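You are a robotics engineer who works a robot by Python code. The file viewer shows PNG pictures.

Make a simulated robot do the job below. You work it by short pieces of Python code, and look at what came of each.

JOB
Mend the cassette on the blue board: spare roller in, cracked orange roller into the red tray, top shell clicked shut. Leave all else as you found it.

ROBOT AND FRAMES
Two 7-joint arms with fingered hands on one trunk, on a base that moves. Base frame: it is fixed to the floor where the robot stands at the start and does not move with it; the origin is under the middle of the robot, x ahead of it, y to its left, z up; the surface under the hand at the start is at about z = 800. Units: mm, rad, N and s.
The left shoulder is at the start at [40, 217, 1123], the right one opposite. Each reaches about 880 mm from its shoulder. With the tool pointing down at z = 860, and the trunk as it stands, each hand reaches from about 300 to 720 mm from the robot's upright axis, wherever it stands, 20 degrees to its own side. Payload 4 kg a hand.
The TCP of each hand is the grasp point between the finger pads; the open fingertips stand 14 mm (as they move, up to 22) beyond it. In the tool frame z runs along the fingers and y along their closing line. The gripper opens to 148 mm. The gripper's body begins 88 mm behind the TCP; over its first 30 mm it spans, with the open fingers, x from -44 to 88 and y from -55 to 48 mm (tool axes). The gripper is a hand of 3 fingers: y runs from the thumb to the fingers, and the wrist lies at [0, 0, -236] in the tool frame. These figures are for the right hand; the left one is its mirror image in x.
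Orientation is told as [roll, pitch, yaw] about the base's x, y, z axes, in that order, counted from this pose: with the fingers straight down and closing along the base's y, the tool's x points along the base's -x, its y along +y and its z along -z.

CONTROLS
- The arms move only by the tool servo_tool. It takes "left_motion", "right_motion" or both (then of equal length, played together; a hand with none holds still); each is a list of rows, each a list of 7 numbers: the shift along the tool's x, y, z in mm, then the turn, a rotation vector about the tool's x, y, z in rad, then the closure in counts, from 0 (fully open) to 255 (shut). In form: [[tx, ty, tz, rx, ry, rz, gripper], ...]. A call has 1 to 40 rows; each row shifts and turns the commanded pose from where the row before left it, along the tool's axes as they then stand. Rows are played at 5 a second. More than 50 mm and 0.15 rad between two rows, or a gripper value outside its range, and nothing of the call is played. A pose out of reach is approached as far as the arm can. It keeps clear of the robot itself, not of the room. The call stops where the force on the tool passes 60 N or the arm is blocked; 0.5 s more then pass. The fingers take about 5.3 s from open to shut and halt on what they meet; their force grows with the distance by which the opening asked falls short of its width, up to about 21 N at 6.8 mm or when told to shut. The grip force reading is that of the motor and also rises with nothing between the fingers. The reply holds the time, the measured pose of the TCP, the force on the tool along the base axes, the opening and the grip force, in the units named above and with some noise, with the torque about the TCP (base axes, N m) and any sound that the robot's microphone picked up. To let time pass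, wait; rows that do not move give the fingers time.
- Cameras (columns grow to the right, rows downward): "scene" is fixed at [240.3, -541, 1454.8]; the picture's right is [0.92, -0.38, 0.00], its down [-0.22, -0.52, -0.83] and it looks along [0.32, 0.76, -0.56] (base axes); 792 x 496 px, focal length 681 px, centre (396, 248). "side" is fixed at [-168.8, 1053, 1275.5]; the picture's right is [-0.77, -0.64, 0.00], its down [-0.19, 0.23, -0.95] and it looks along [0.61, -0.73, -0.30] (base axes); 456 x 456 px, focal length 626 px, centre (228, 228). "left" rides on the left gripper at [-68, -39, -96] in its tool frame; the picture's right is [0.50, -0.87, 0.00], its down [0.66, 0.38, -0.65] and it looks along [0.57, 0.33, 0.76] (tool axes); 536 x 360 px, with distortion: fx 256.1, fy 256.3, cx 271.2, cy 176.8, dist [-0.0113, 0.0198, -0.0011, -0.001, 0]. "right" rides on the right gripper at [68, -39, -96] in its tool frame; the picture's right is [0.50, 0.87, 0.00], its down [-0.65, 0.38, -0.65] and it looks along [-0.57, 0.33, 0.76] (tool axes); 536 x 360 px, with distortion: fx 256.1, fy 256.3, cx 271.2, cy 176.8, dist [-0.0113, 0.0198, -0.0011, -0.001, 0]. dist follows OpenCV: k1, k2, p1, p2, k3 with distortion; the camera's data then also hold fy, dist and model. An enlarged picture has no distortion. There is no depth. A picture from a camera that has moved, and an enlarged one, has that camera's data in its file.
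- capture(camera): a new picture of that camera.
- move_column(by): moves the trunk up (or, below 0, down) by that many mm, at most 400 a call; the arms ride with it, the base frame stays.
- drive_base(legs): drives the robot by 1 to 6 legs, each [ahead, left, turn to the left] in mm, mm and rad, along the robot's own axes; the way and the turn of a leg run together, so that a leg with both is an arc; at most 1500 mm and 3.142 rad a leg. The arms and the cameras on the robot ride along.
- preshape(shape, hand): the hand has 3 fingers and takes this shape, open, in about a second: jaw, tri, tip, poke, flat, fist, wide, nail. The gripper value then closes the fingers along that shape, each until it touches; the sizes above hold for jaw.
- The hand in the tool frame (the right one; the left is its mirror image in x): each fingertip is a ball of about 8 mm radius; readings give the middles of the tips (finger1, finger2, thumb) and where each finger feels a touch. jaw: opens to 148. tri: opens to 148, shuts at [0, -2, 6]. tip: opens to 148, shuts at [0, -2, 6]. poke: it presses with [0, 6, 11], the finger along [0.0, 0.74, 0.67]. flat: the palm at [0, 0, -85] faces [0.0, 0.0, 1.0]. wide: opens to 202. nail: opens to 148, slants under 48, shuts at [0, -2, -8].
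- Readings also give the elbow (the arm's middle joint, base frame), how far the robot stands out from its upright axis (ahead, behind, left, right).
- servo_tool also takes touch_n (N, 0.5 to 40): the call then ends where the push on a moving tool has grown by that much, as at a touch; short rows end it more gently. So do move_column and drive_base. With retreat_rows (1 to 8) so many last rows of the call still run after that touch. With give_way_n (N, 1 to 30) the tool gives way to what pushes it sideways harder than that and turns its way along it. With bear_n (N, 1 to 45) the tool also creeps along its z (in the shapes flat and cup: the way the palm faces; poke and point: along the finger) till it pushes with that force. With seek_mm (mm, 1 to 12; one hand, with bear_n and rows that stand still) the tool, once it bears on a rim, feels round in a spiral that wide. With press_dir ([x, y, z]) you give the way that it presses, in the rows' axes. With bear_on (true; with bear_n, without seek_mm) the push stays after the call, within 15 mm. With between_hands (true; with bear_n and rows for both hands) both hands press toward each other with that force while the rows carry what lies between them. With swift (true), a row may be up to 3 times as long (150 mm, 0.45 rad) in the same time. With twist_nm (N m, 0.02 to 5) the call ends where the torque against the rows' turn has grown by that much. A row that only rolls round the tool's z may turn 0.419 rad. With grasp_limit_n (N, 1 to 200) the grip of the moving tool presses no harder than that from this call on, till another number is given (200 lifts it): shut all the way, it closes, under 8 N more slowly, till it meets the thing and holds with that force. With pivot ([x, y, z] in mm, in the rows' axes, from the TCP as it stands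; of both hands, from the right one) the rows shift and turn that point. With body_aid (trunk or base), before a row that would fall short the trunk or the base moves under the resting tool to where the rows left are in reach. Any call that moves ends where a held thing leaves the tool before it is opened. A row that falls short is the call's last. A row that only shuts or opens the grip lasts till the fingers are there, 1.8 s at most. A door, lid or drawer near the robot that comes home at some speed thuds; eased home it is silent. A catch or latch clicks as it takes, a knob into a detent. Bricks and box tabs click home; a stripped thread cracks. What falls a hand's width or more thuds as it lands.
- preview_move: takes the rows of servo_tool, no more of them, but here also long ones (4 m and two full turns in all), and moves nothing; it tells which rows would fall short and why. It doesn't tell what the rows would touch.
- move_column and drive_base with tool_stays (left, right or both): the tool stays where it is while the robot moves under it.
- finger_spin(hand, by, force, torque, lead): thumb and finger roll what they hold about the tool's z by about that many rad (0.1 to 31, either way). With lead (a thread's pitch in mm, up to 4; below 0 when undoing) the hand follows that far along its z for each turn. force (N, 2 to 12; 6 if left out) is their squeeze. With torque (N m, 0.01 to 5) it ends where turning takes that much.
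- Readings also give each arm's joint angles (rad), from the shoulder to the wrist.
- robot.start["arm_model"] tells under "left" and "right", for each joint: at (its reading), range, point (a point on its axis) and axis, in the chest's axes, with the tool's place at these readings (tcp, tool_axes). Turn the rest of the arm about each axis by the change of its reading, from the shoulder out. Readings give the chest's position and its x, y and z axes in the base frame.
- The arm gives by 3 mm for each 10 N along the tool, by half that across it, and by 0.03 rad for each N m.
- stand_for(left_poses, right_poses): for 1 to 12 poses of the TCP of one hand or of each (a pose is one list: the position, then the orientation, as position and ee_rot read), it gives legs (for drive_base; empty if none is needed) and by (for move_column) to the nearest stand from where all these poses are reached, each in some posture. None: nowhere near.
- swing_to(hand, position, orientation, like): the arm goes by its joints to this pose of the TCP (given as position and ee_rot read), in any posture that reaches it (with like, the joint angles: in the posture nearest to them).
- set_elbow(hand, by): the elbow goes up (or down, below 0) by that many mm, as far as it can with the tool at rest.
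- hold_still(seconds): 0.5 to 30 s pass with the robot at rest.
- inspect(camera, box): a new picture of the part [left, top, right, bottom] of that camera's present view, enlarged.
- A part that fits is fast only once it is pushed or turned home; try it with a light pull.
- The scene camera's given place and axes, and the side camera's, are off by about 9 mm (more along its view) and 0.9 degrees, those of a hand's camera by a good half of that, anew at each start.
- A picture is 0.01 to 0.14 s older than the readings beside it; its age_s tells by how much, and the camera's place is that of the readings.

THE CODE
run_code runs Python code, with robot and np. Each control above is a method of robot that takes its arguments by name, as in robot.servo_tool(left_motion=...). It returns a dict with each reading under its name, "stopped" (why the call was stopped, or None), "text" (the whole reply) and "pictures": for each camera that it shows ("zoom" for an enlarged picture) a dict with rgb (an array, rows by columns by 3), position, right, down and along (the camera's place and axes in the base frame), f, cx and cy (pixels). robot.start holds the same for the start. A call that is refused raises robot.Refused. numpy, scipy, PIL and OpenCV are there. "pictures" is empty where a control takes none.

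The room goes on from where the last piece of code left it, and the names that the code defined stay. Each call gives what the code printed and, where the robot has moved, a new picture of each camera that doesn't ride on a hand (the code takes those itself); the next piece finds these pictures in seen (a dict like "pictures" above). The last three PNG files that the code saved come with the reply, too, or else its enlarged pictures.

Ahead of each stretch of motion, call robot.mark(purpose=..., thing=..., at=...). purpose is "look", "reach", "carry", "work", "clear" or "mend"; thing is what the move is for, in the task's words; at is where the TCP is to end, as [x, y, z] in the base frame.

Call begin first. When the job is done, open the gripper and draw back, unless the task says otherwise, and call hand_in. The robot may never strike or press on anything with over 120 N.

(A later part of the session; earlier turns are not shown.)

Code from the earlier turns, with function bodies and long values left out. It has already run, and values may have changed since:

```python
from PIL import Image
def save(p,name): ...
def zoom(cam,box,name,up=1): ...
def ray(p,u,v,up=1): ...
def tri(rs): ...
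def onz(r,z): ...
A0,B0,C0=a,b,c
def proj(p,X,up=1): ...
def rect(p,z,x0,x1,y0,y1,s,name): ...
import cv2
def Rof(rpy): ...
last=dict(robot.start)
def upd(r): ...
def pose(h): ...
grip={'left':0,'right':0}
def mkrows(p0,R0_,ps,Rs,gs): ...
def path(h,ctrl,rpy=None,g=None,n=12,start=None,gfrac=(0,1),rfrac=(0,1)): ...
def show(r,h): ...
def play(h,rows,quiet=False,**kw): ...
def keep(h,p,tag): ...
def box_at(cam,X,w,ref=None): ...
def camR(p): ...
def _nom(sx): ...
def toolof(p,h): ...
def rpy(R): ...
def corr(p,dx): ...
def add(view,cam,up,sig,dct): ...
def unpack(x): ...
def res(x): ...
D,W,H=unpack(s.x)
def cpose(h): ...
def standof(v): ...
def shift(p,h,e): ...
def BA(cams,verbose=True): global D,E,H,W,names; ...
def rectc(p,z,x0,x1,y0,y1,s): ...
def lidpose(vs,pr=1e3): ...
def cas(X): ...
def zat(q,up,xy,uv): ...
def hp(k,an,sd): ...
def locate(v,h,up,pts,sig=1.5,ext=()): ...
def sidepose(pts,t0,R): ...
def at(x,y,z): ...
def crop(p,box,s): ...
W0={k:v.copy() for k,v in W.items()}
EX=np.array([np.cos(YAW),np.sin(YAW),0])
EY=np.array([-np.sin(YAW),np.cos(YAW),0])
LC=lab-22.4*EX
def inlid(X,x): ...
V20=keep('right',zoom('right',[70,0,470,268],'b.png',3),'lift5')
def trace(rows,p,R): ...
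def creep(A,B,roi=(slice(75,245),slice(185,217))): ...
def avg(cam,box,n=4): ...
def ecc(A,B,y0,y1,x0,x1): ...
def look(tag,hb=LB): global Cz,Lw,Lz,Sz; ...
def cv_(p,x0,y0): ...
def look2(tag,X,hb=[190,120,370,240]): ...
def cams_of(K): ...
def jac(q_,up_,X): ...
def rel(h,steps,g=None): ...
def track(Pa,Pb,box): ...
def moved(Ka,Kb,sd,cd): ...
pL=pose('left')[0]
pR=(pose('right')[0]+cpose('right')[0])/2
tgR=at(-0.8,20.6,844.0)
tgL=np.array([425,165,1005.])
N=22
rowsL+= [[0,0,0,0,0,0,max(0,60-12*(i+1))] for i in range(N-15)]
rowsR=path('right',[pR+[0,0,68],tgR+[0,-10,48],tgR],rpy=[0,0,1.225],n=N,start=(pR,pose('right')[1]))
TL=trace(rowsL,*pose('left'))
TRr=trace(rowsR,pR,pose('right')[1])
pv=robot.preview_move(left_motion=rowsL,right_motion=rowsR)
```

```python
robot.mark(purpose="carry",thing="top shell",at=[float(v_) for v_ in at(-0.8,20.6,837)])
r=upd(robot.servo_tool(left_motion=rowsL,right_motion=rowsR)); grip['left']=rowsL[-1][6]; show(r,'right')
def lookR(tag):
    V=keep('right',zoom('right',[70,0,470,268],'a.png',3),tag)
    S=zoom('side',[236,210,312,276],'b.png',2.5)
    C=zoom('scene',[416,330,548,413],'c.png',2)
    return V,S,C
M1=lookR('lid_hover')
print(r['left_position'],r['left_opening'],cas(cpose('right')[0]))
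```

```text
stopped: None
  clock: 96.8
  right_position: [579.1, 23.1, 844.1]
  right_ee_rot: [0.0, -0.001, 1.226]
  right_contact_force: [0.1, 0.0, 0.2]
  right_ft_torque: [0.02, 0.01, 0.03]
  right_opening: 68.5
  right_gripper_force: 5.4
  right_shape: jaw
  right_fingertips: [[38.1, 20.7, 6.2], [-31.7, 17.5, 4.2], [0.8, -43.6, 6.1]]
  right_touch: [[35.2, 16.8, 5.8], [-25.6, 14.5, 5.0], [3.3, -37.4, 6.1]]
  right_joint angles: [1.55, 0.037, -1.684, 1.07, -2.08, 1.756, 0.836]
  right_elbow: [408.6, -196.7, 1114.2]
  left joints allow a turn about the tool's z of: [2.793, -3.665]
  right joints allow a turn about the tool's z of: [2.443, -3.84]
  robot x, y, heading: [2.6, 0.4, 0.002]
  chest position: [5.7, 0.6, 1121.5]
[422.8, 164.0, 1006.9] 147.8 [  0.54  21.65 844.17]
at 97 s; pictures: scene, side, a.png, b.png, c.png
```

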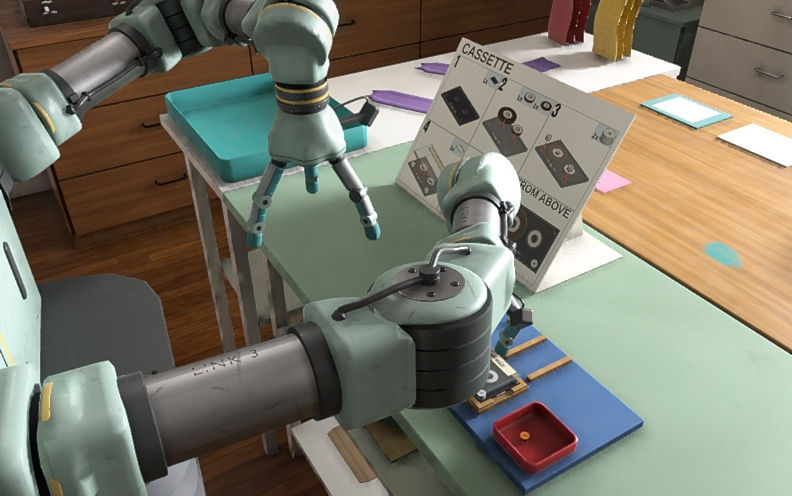

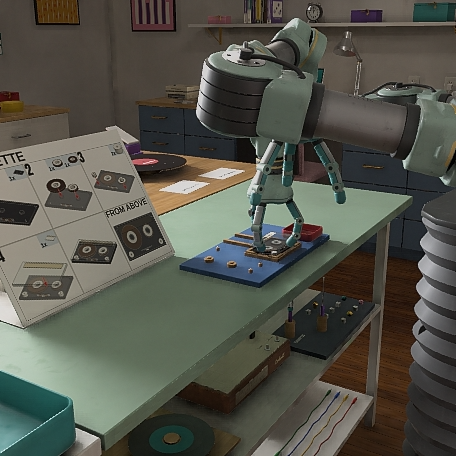

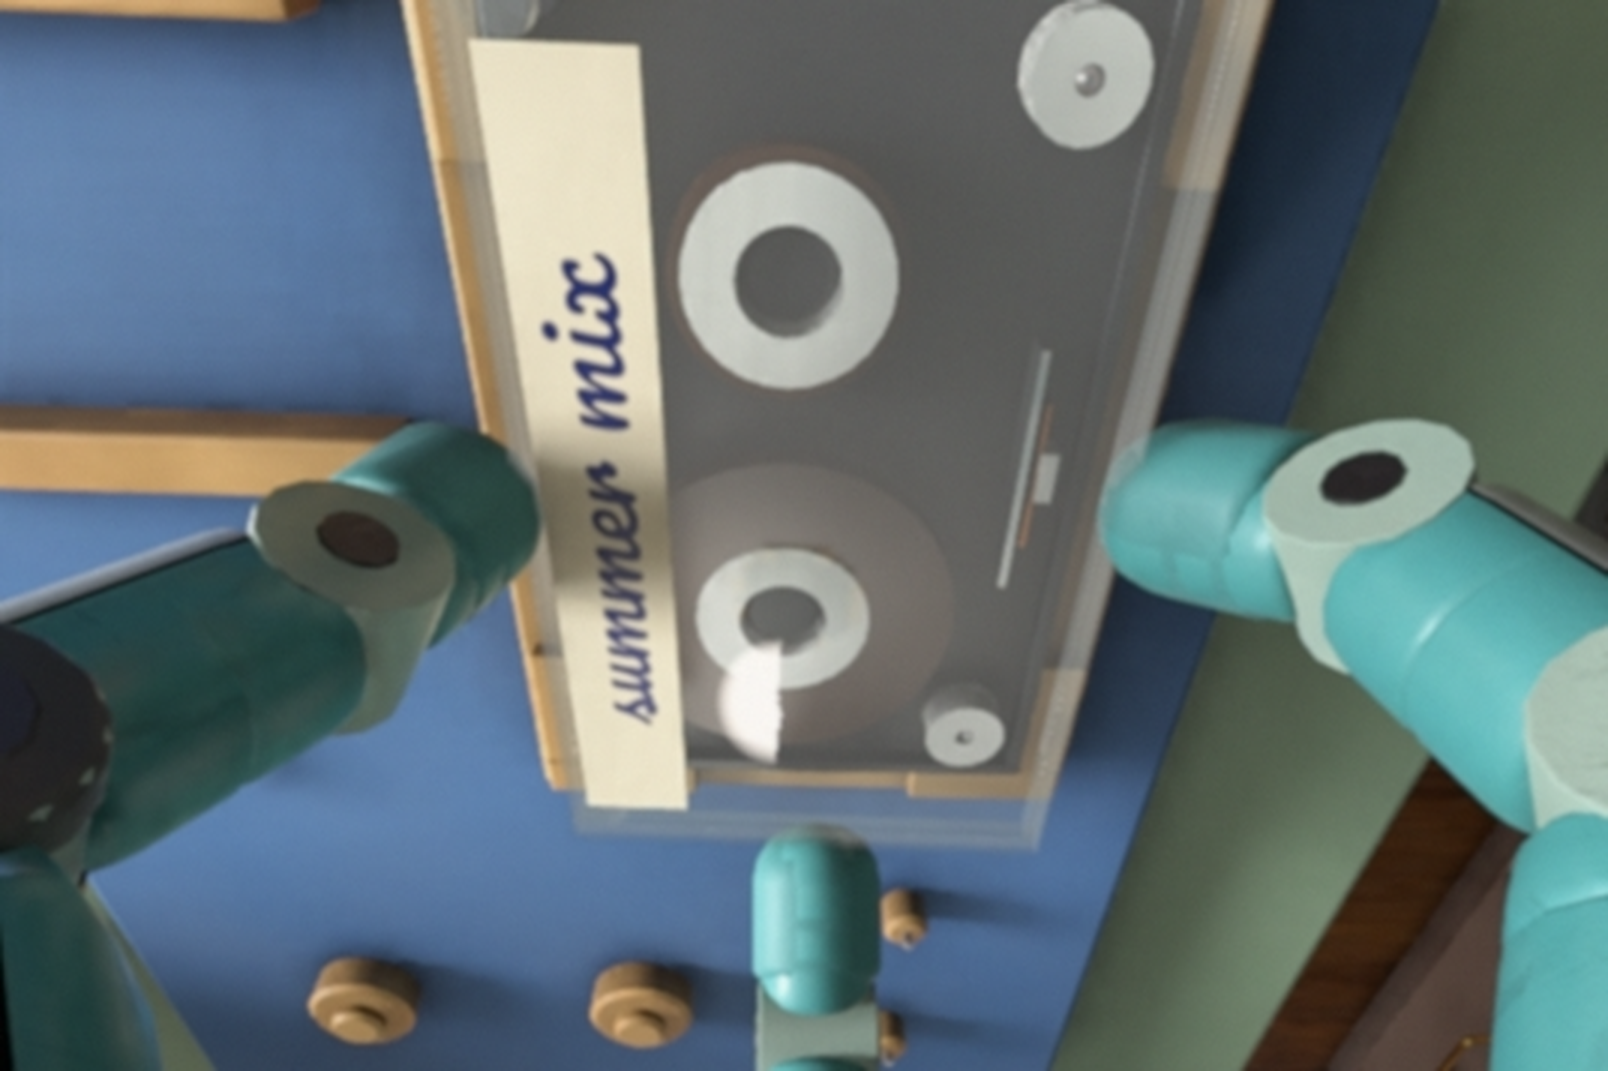

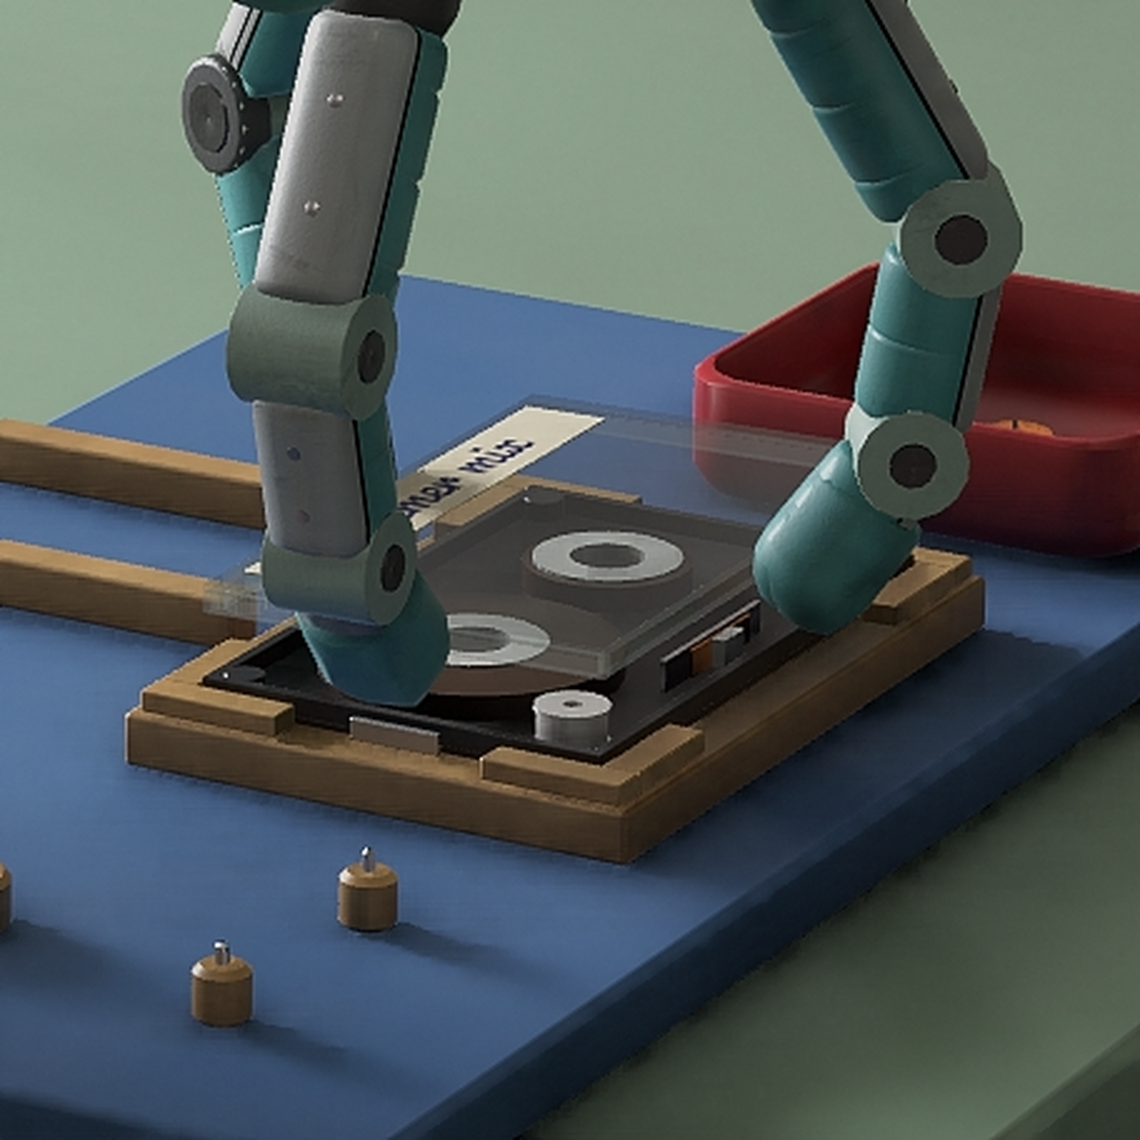

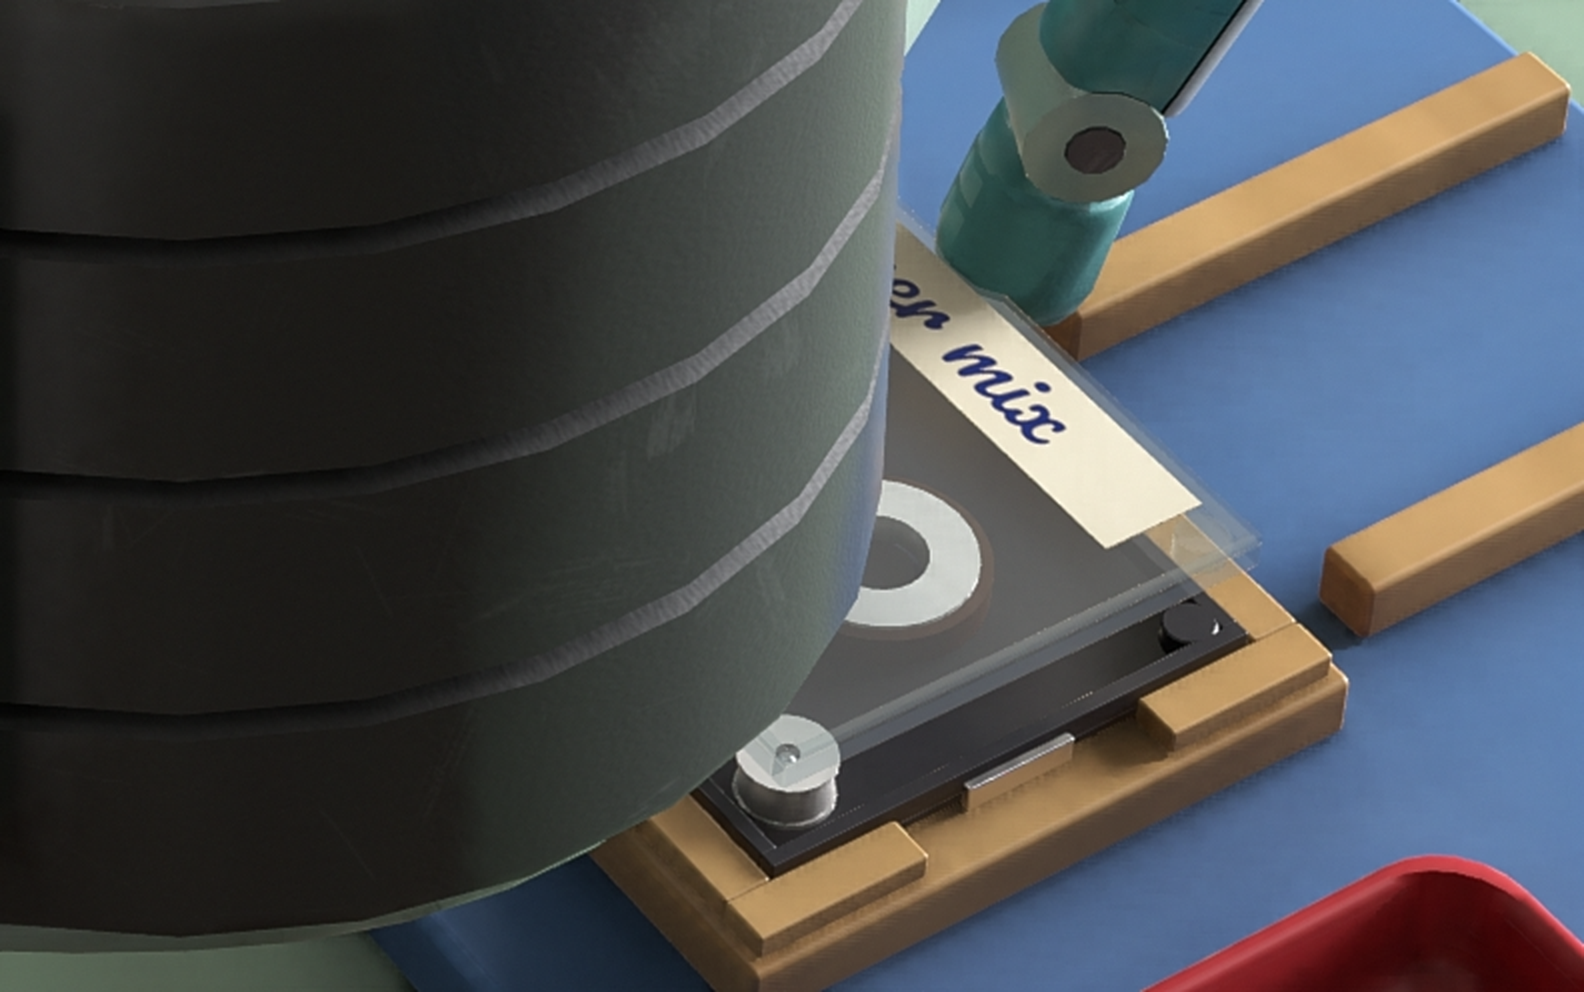

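```python
qS=corr(M1[1],D['side']); qC=corr(M1[2],D['scene'])
q,t,R=locate(M1[0],'right',3,{'hubS2':(788,282),'hubL2':(783,616),'white2':(964,736),'orange':(1089,78),'sh1':(1045,351),'sh2':(1003,586),'n6':(908,795),'cFL':(553,788)})
labH={'labFR':(470,39),'labNR':(639,44),'labFL':(586,805),'labNL':(687,808)}
labS={'labNR':(608,419),'labFR':(528,406),'labFL':(243,572)}
labC={'labFR':(1202,503),'labNR':(1107,548)}
for k in labH: W0[k]=W[k].copy()
x=lidpose([(q,3,labH),(qS,2.5,labS),(qC,2,labC)])
x=lidpose([(qS,2.5,labS),(qC,2,labC)],pr=30)
for k in labH: print(k,proj(qS,W[k],2.5),proj(qC,W[k],2))
for nm,(sx,sy) in dict(FL=(1,1),NL=(-1,1),FR=(1,-1),NR=(-1,-1)).items():
    print(nm,proj(qS,at(31.9*sx,50.2*sy,825.8),2.5),proj(qC,at(31.9*sx,50.2*sy,825.8),2),proj(q,at(31.9*sx,50.2*sy,825.8),3))
for nm,P_ in (('A0',A0),('B0',B0),('C0',C0)): print(nm,P_['rgb'].shape,P_['position'],P_['f'],P_['cx'],P_['cy'])
print(M1[1]['f'],M1[1]['cx'],M1[1]['cy'],M1[2]['f'],M1[2]['cx'],M1[2]['cy'])
```

```text
locate [-1.32 -1.17  0.67 -0.25  0.28  2.08] rms 0.94 tcp [579.12  23.14 844.83] [ -0.93  20.69 844.83] [  -1.08    1.57 1227.14]
lid shift (x',y',z) [0.14 0.1  9.84] rot mrad [-3.56  8.35 -0.19] rms 0.97
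lid shift (x',y',z) [ 0.16 -0.25  9.64] rot mrad [-6.5   3.   -0.52] rms 0.44
labFR [527.05 469.25] [1190.24  568.97]
labNR [605.17 482.09] [1095.53  615.15]
labFL [242.75 634.87] [700.93 105.42]
labNL [323.83 649.87] [610.88 147.63]
FL [197.28 676.35] [683.9   89.75] [586.85 768.35]
NL [601.1  756.81] [224.65 295.06] [1019.86  777.9 ]
FR [529.69 480.83] [1257.6   631.26] [ 455.16 -103.44]
NR [917.24 551.98] [778.57 871.72] [1221.85  -71.48]
A0 (456, 456, 3) [-168.8 1053.  1275.5] 3758.5 -48.0 108.0
B0 (496, 792, 3) [ 240.3 -541.  1454.8] 2503.4 157.2 -135.9
C0 (357, 536, 3) [ 427.6 -288.8 1140.9] 1517.3 -366.8 182.7
3758.5 -48.0 138.0 4071.8 -117.9 -490.0
at 97 s; pictures: none, as the robot has not moved
```

```python
def relc(h,steps,g=None): return rel(h,[s_[0]*EX+s_[1]*EY+np.array([0,0,s_[2]]) for s_ in steps],g)
r=play('right',relc('right',[(-0.05,0,-1),(-0.05,0,-1.8),(-0.05,0,-1.9),(0,0,-1.5),(0,0,-0.8),(0,0,-0.4),(0,0,0)]),touch_n=2.5)
M2=lookR('lid_low')
print(cas(cpose('right')[0]))
```

```text
stopped: None
  clock: 98.3
  right_position: [578.5, 22.7, 836.5]
  right_ee_rot: [0.0, -0.001, 1.226]
  right_contact_force: [1.4, 0.0, -0.3]
  right_ft_torque: [0.0, -0.01, -0.01]
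  right_opening: 68.5
  right_gripper_force: 4.4
  right_shape: jaw
  right_fingertips: [[38.1, 20.7, 6.2], [-31.7, 17.5, 4.2], [0.8, -43.6, 6.1]]
  right_touch: [[34.8, 15.8, 6.0], [-24.7, 14.3, 5.0], [2.4, -37.7, 6.4]]
  right_joint angles: [1.538, 0.035, -1.686, 1.068, -2.084, 1.745, 0.841]
  right_elbow: [407.6, -202.5, 1109.4]
  right joints allow a turn about the tool's z of: [2.443, -3.84]
  robot x, y, heading: [2.6, 0.4, 0.002]
  chest position: [5.7, 0.7, 1121.5]
[ -1.1   20.59 837.06]
at 98 s; pictures: scene, side, a.png, b.png, c.png
```

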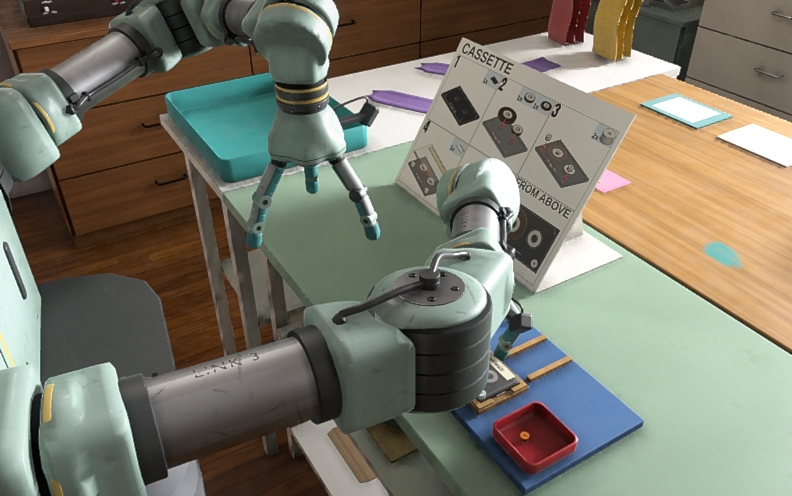

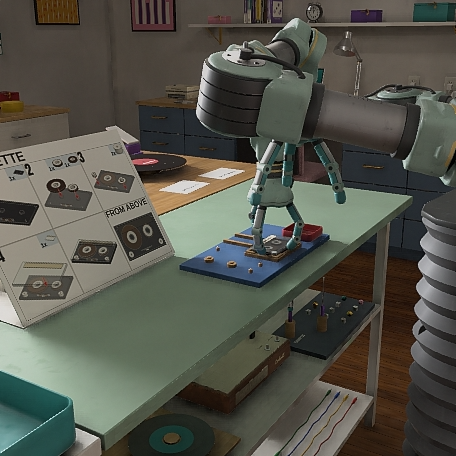

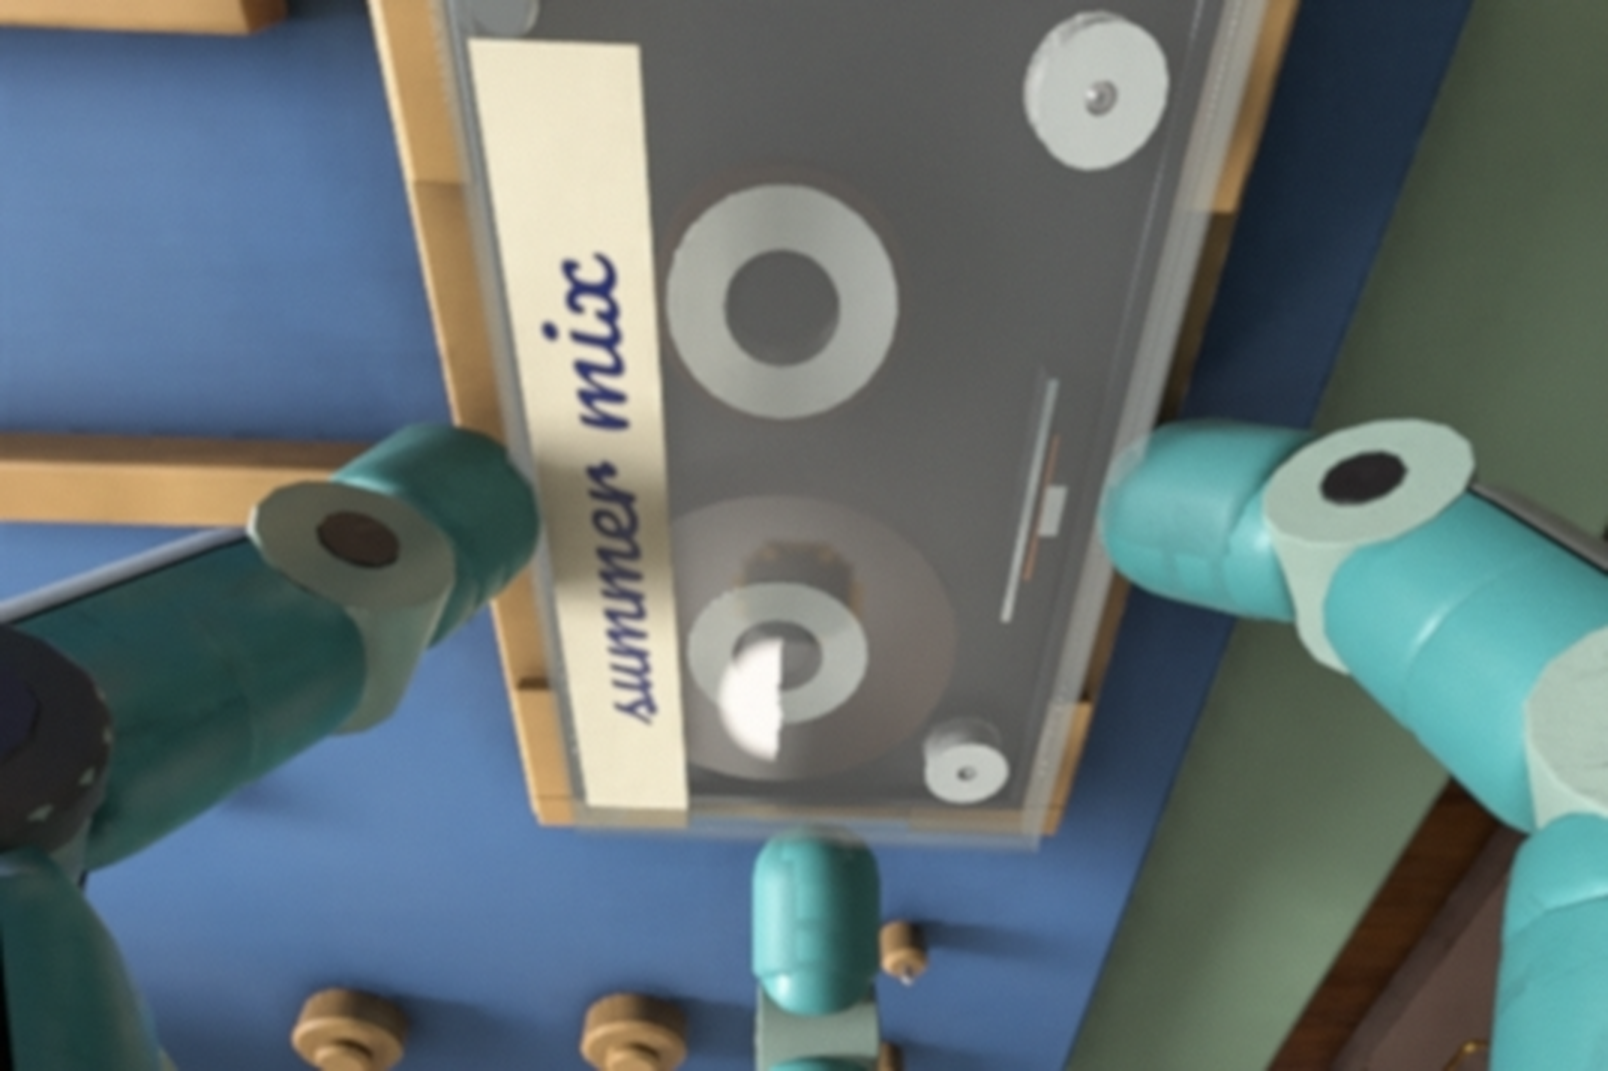

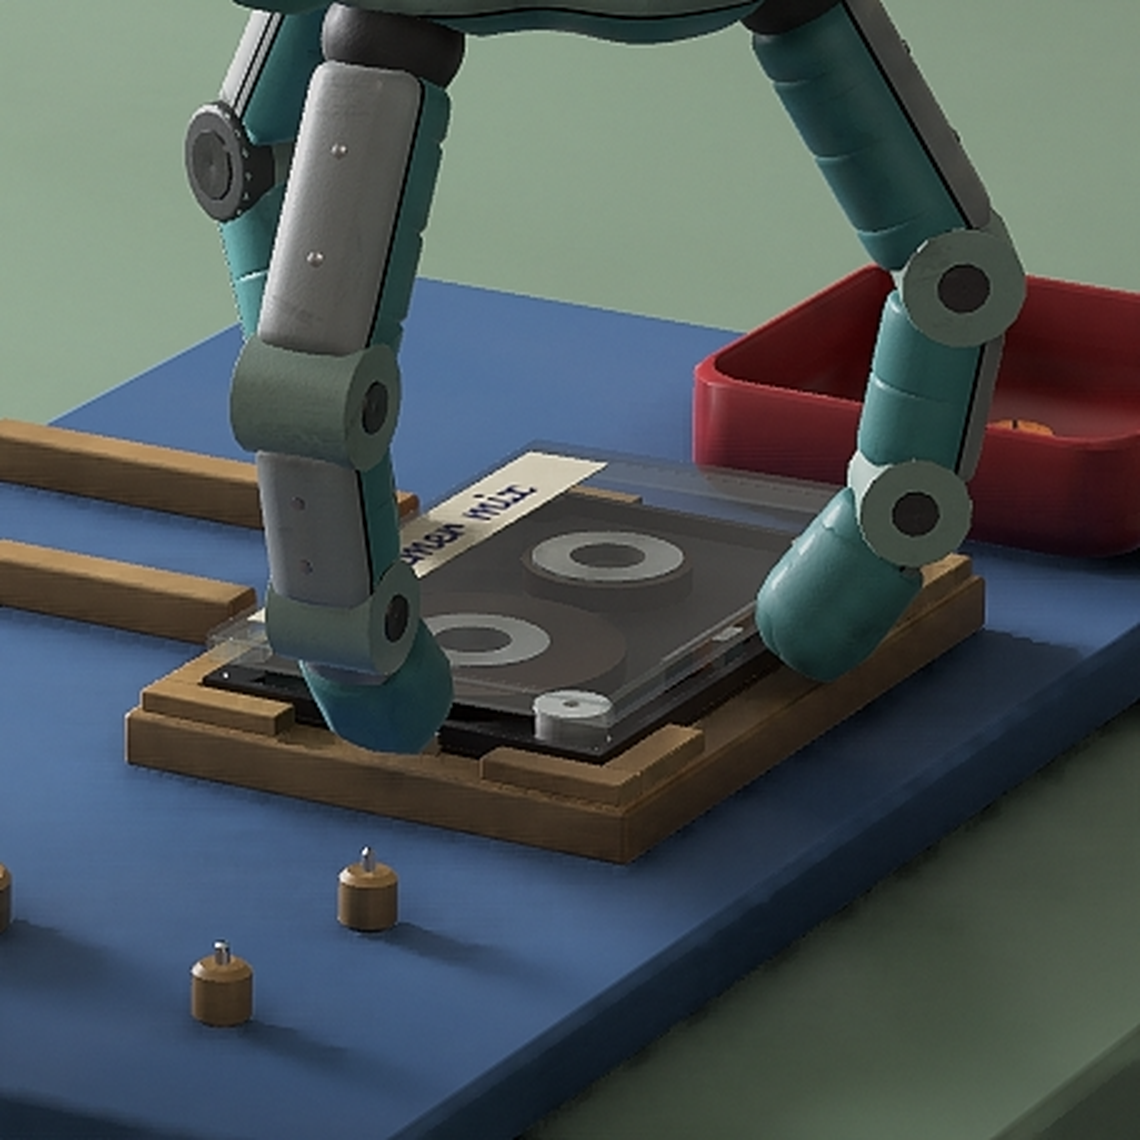

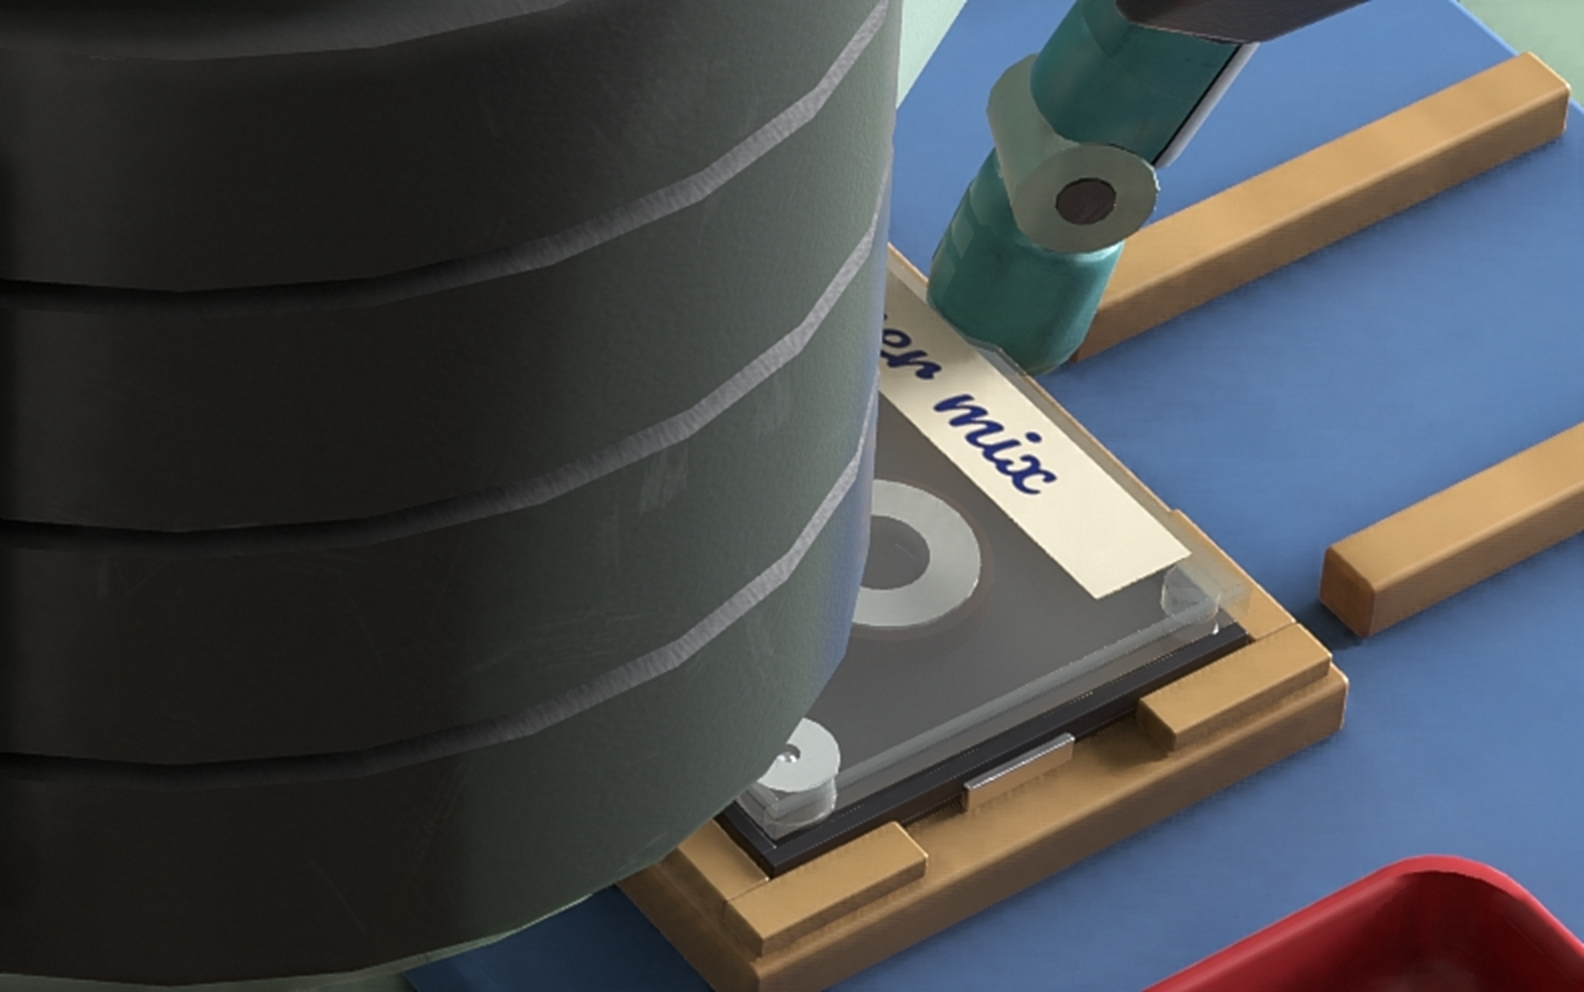

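```python
q,t,R=locate(M2[0],'right',3,{'hubS2':(782,309),'hubL2':(777,656),'white2':(967,773),'orange':(1101,97),'sh1':(1052,380),'sh2':(1007,620),'n6':(909,831),'cFL':(540,823)})
labS={'labNR':(612,464),'labFR':(532,451)}
labC={'labFR':(1192,554),'labNR':(1097,599)}
x=lidpose([(q,3,labH),(qS,2.5,labS),(qC,2,labC)])
def warp_to(src,dst,up):
    # same fixed camera, other zoom box
    s_=dst['f']/src['f']*up
    M=np.array([[s_,0,(dst['cx'])*up-s_*src['cx']+0.5*(s_-1)],[0,s_,(dst['cy'])*up-s_*src['cy']+0.5*(s_-1)]])
    hh,ww=dst['rgb'].shape[:2]
    return cv2.warpAffine(np.asarray(src['rgb']).astype(np.uint8),M,(int(ww*up),int(hh*up)),flags=cv2.INTER_CUBIC)
Sa2=avg('side',[236,210,312,276],6); Ca2=avg('scene',[416,330,548,413],6)
def gam(im,g=0.65): return (255*(im/255.)**g).astype(np.uint8)
def cmp(Sa_,Ca_):
    i0,i1=warp_to(A0,Sa_,5),warp_to(Sa_,Sa_,5)
    Image.fromarray(gam(np.vstack([i0[1200:1600,300:1500],i1[1200:1600,300:1500]]))).save('a.png')
    j0,j1=warp_to(B0,Ca_,4),warp_to(Ca_,Ca_,4)
    Image.fromarray(gam(np.vstack([j0[1050:1800,1400:2600],j1[1050:1800,1400:2600]]))).save('b.png')
cmp(Sa2,Ca2)
```

```text
locate [-0.34 -0.1   0.49 -0.23  0.44  1.73] rms 0.69 tcp [578.63  22.91 837.55] [ -1.45  20.55 837.55] [  -0.12    0.69 1227.07]
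lid shift (x',y',z) [-0.42 -0.05  2.75] rot mrad [-6.04  7.88 -2.02] rms 1.0
at 98 s; pictures: a.png, b.png
```

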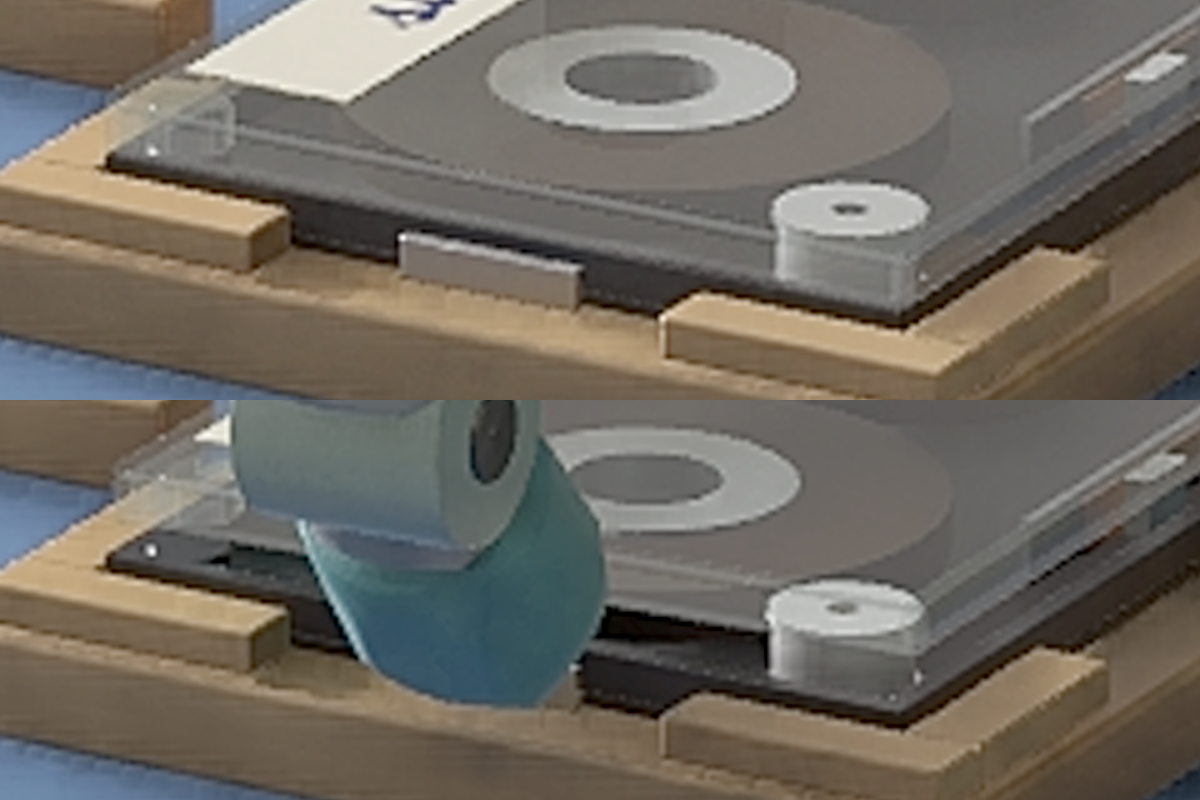

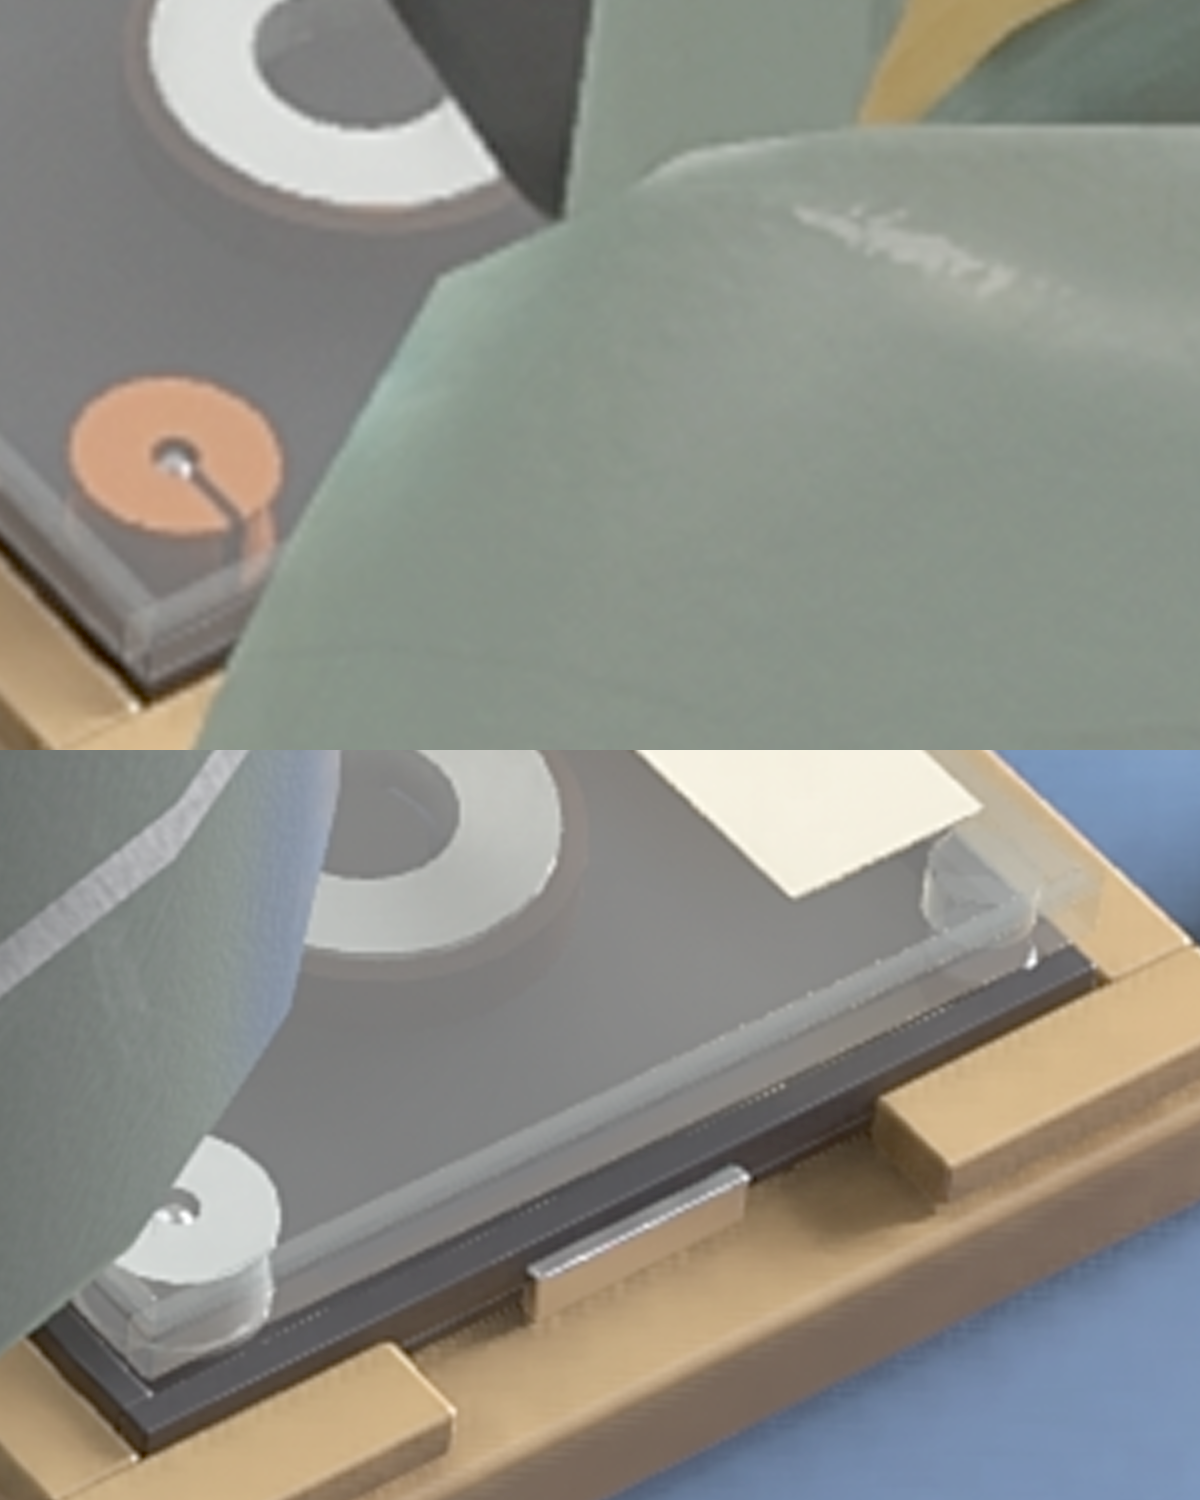

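```python
r=play('right',relc('right',[(0.2,0.05,-0.3),(0.15,0,-0.4),(0.05,0,-0.4),(0,0,0),(0,0,0)]),touch_n=2.0)
M3=lookR('lid_low2')
print(cas(cpose('right')[0]))
AL=np.vstack([jac(qS,2.5,W['labNR']+[0,8,0]),jac(qC,2,W['labNR']+[0,8,0])])
def lidmoved(Ma,Mb):
    s_=track(Ma[1],Mb[1],(455/2.5,440/2.5,615/2.5,530/2.5))*2.5
    c_=track(Ma[2],Mb[2],(925/2,385/2,1065/2,505/2))*2
    sol=np.linalg.lstsq(AL,np.r_[s_,c_],rcond=None)[0]; print('lid moved',np.array([sol@EX,sol@EY,sol[2]]),AL@sol-np.r_[s_,c_]); return sol
lidmoved(M2,M3)
```

```text
stopped: None
  clock: 99.5
  right_position: [579.3, 23.1, 835.1]
  right_ee_rot: [0.0, -0.001, 1.226]
  right_contact_force: [0.0, -1.1, 0.0]
  right_mean force: [-0.28, 0.37, -0.5]
  right_ft_torque: [0.05, 0.02, -0.01]
  right_opening: 68.5
  right_gripper_force: 5.2
  right_shape: jaw
  right_fingertips: [[38.1, 20.7, 6.2], [-31.7, 17.5, 4.2], [0.8, -43.6, 6.1]]
  right_touch: [[35.1, 15.7, 6.0], [-25.4, 15.2, 5.2], [2.6, -38.4, 6.4]]
  right_joint angles: [1.536, 0.035, -1.688, 1.065, -2.084, 1.742, 0.84]
  right_elbow: [402.7, -198.0, 1108.4]
  right joints allow a turn about the tool's z of: [2.443, -3.84]
  robot x, y, heading: [2.6, 0.4, 0.002]
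  chest position: [5.7, 0.7, 1121.5]
[ -0.76  19.62 836.25]
lid moved [ 0.68  0.02 -1.24] [ 0.08  0.07  0.04 -0.06]
at 100 s; pictures: scene, side, a.png, b.png, c.png
```

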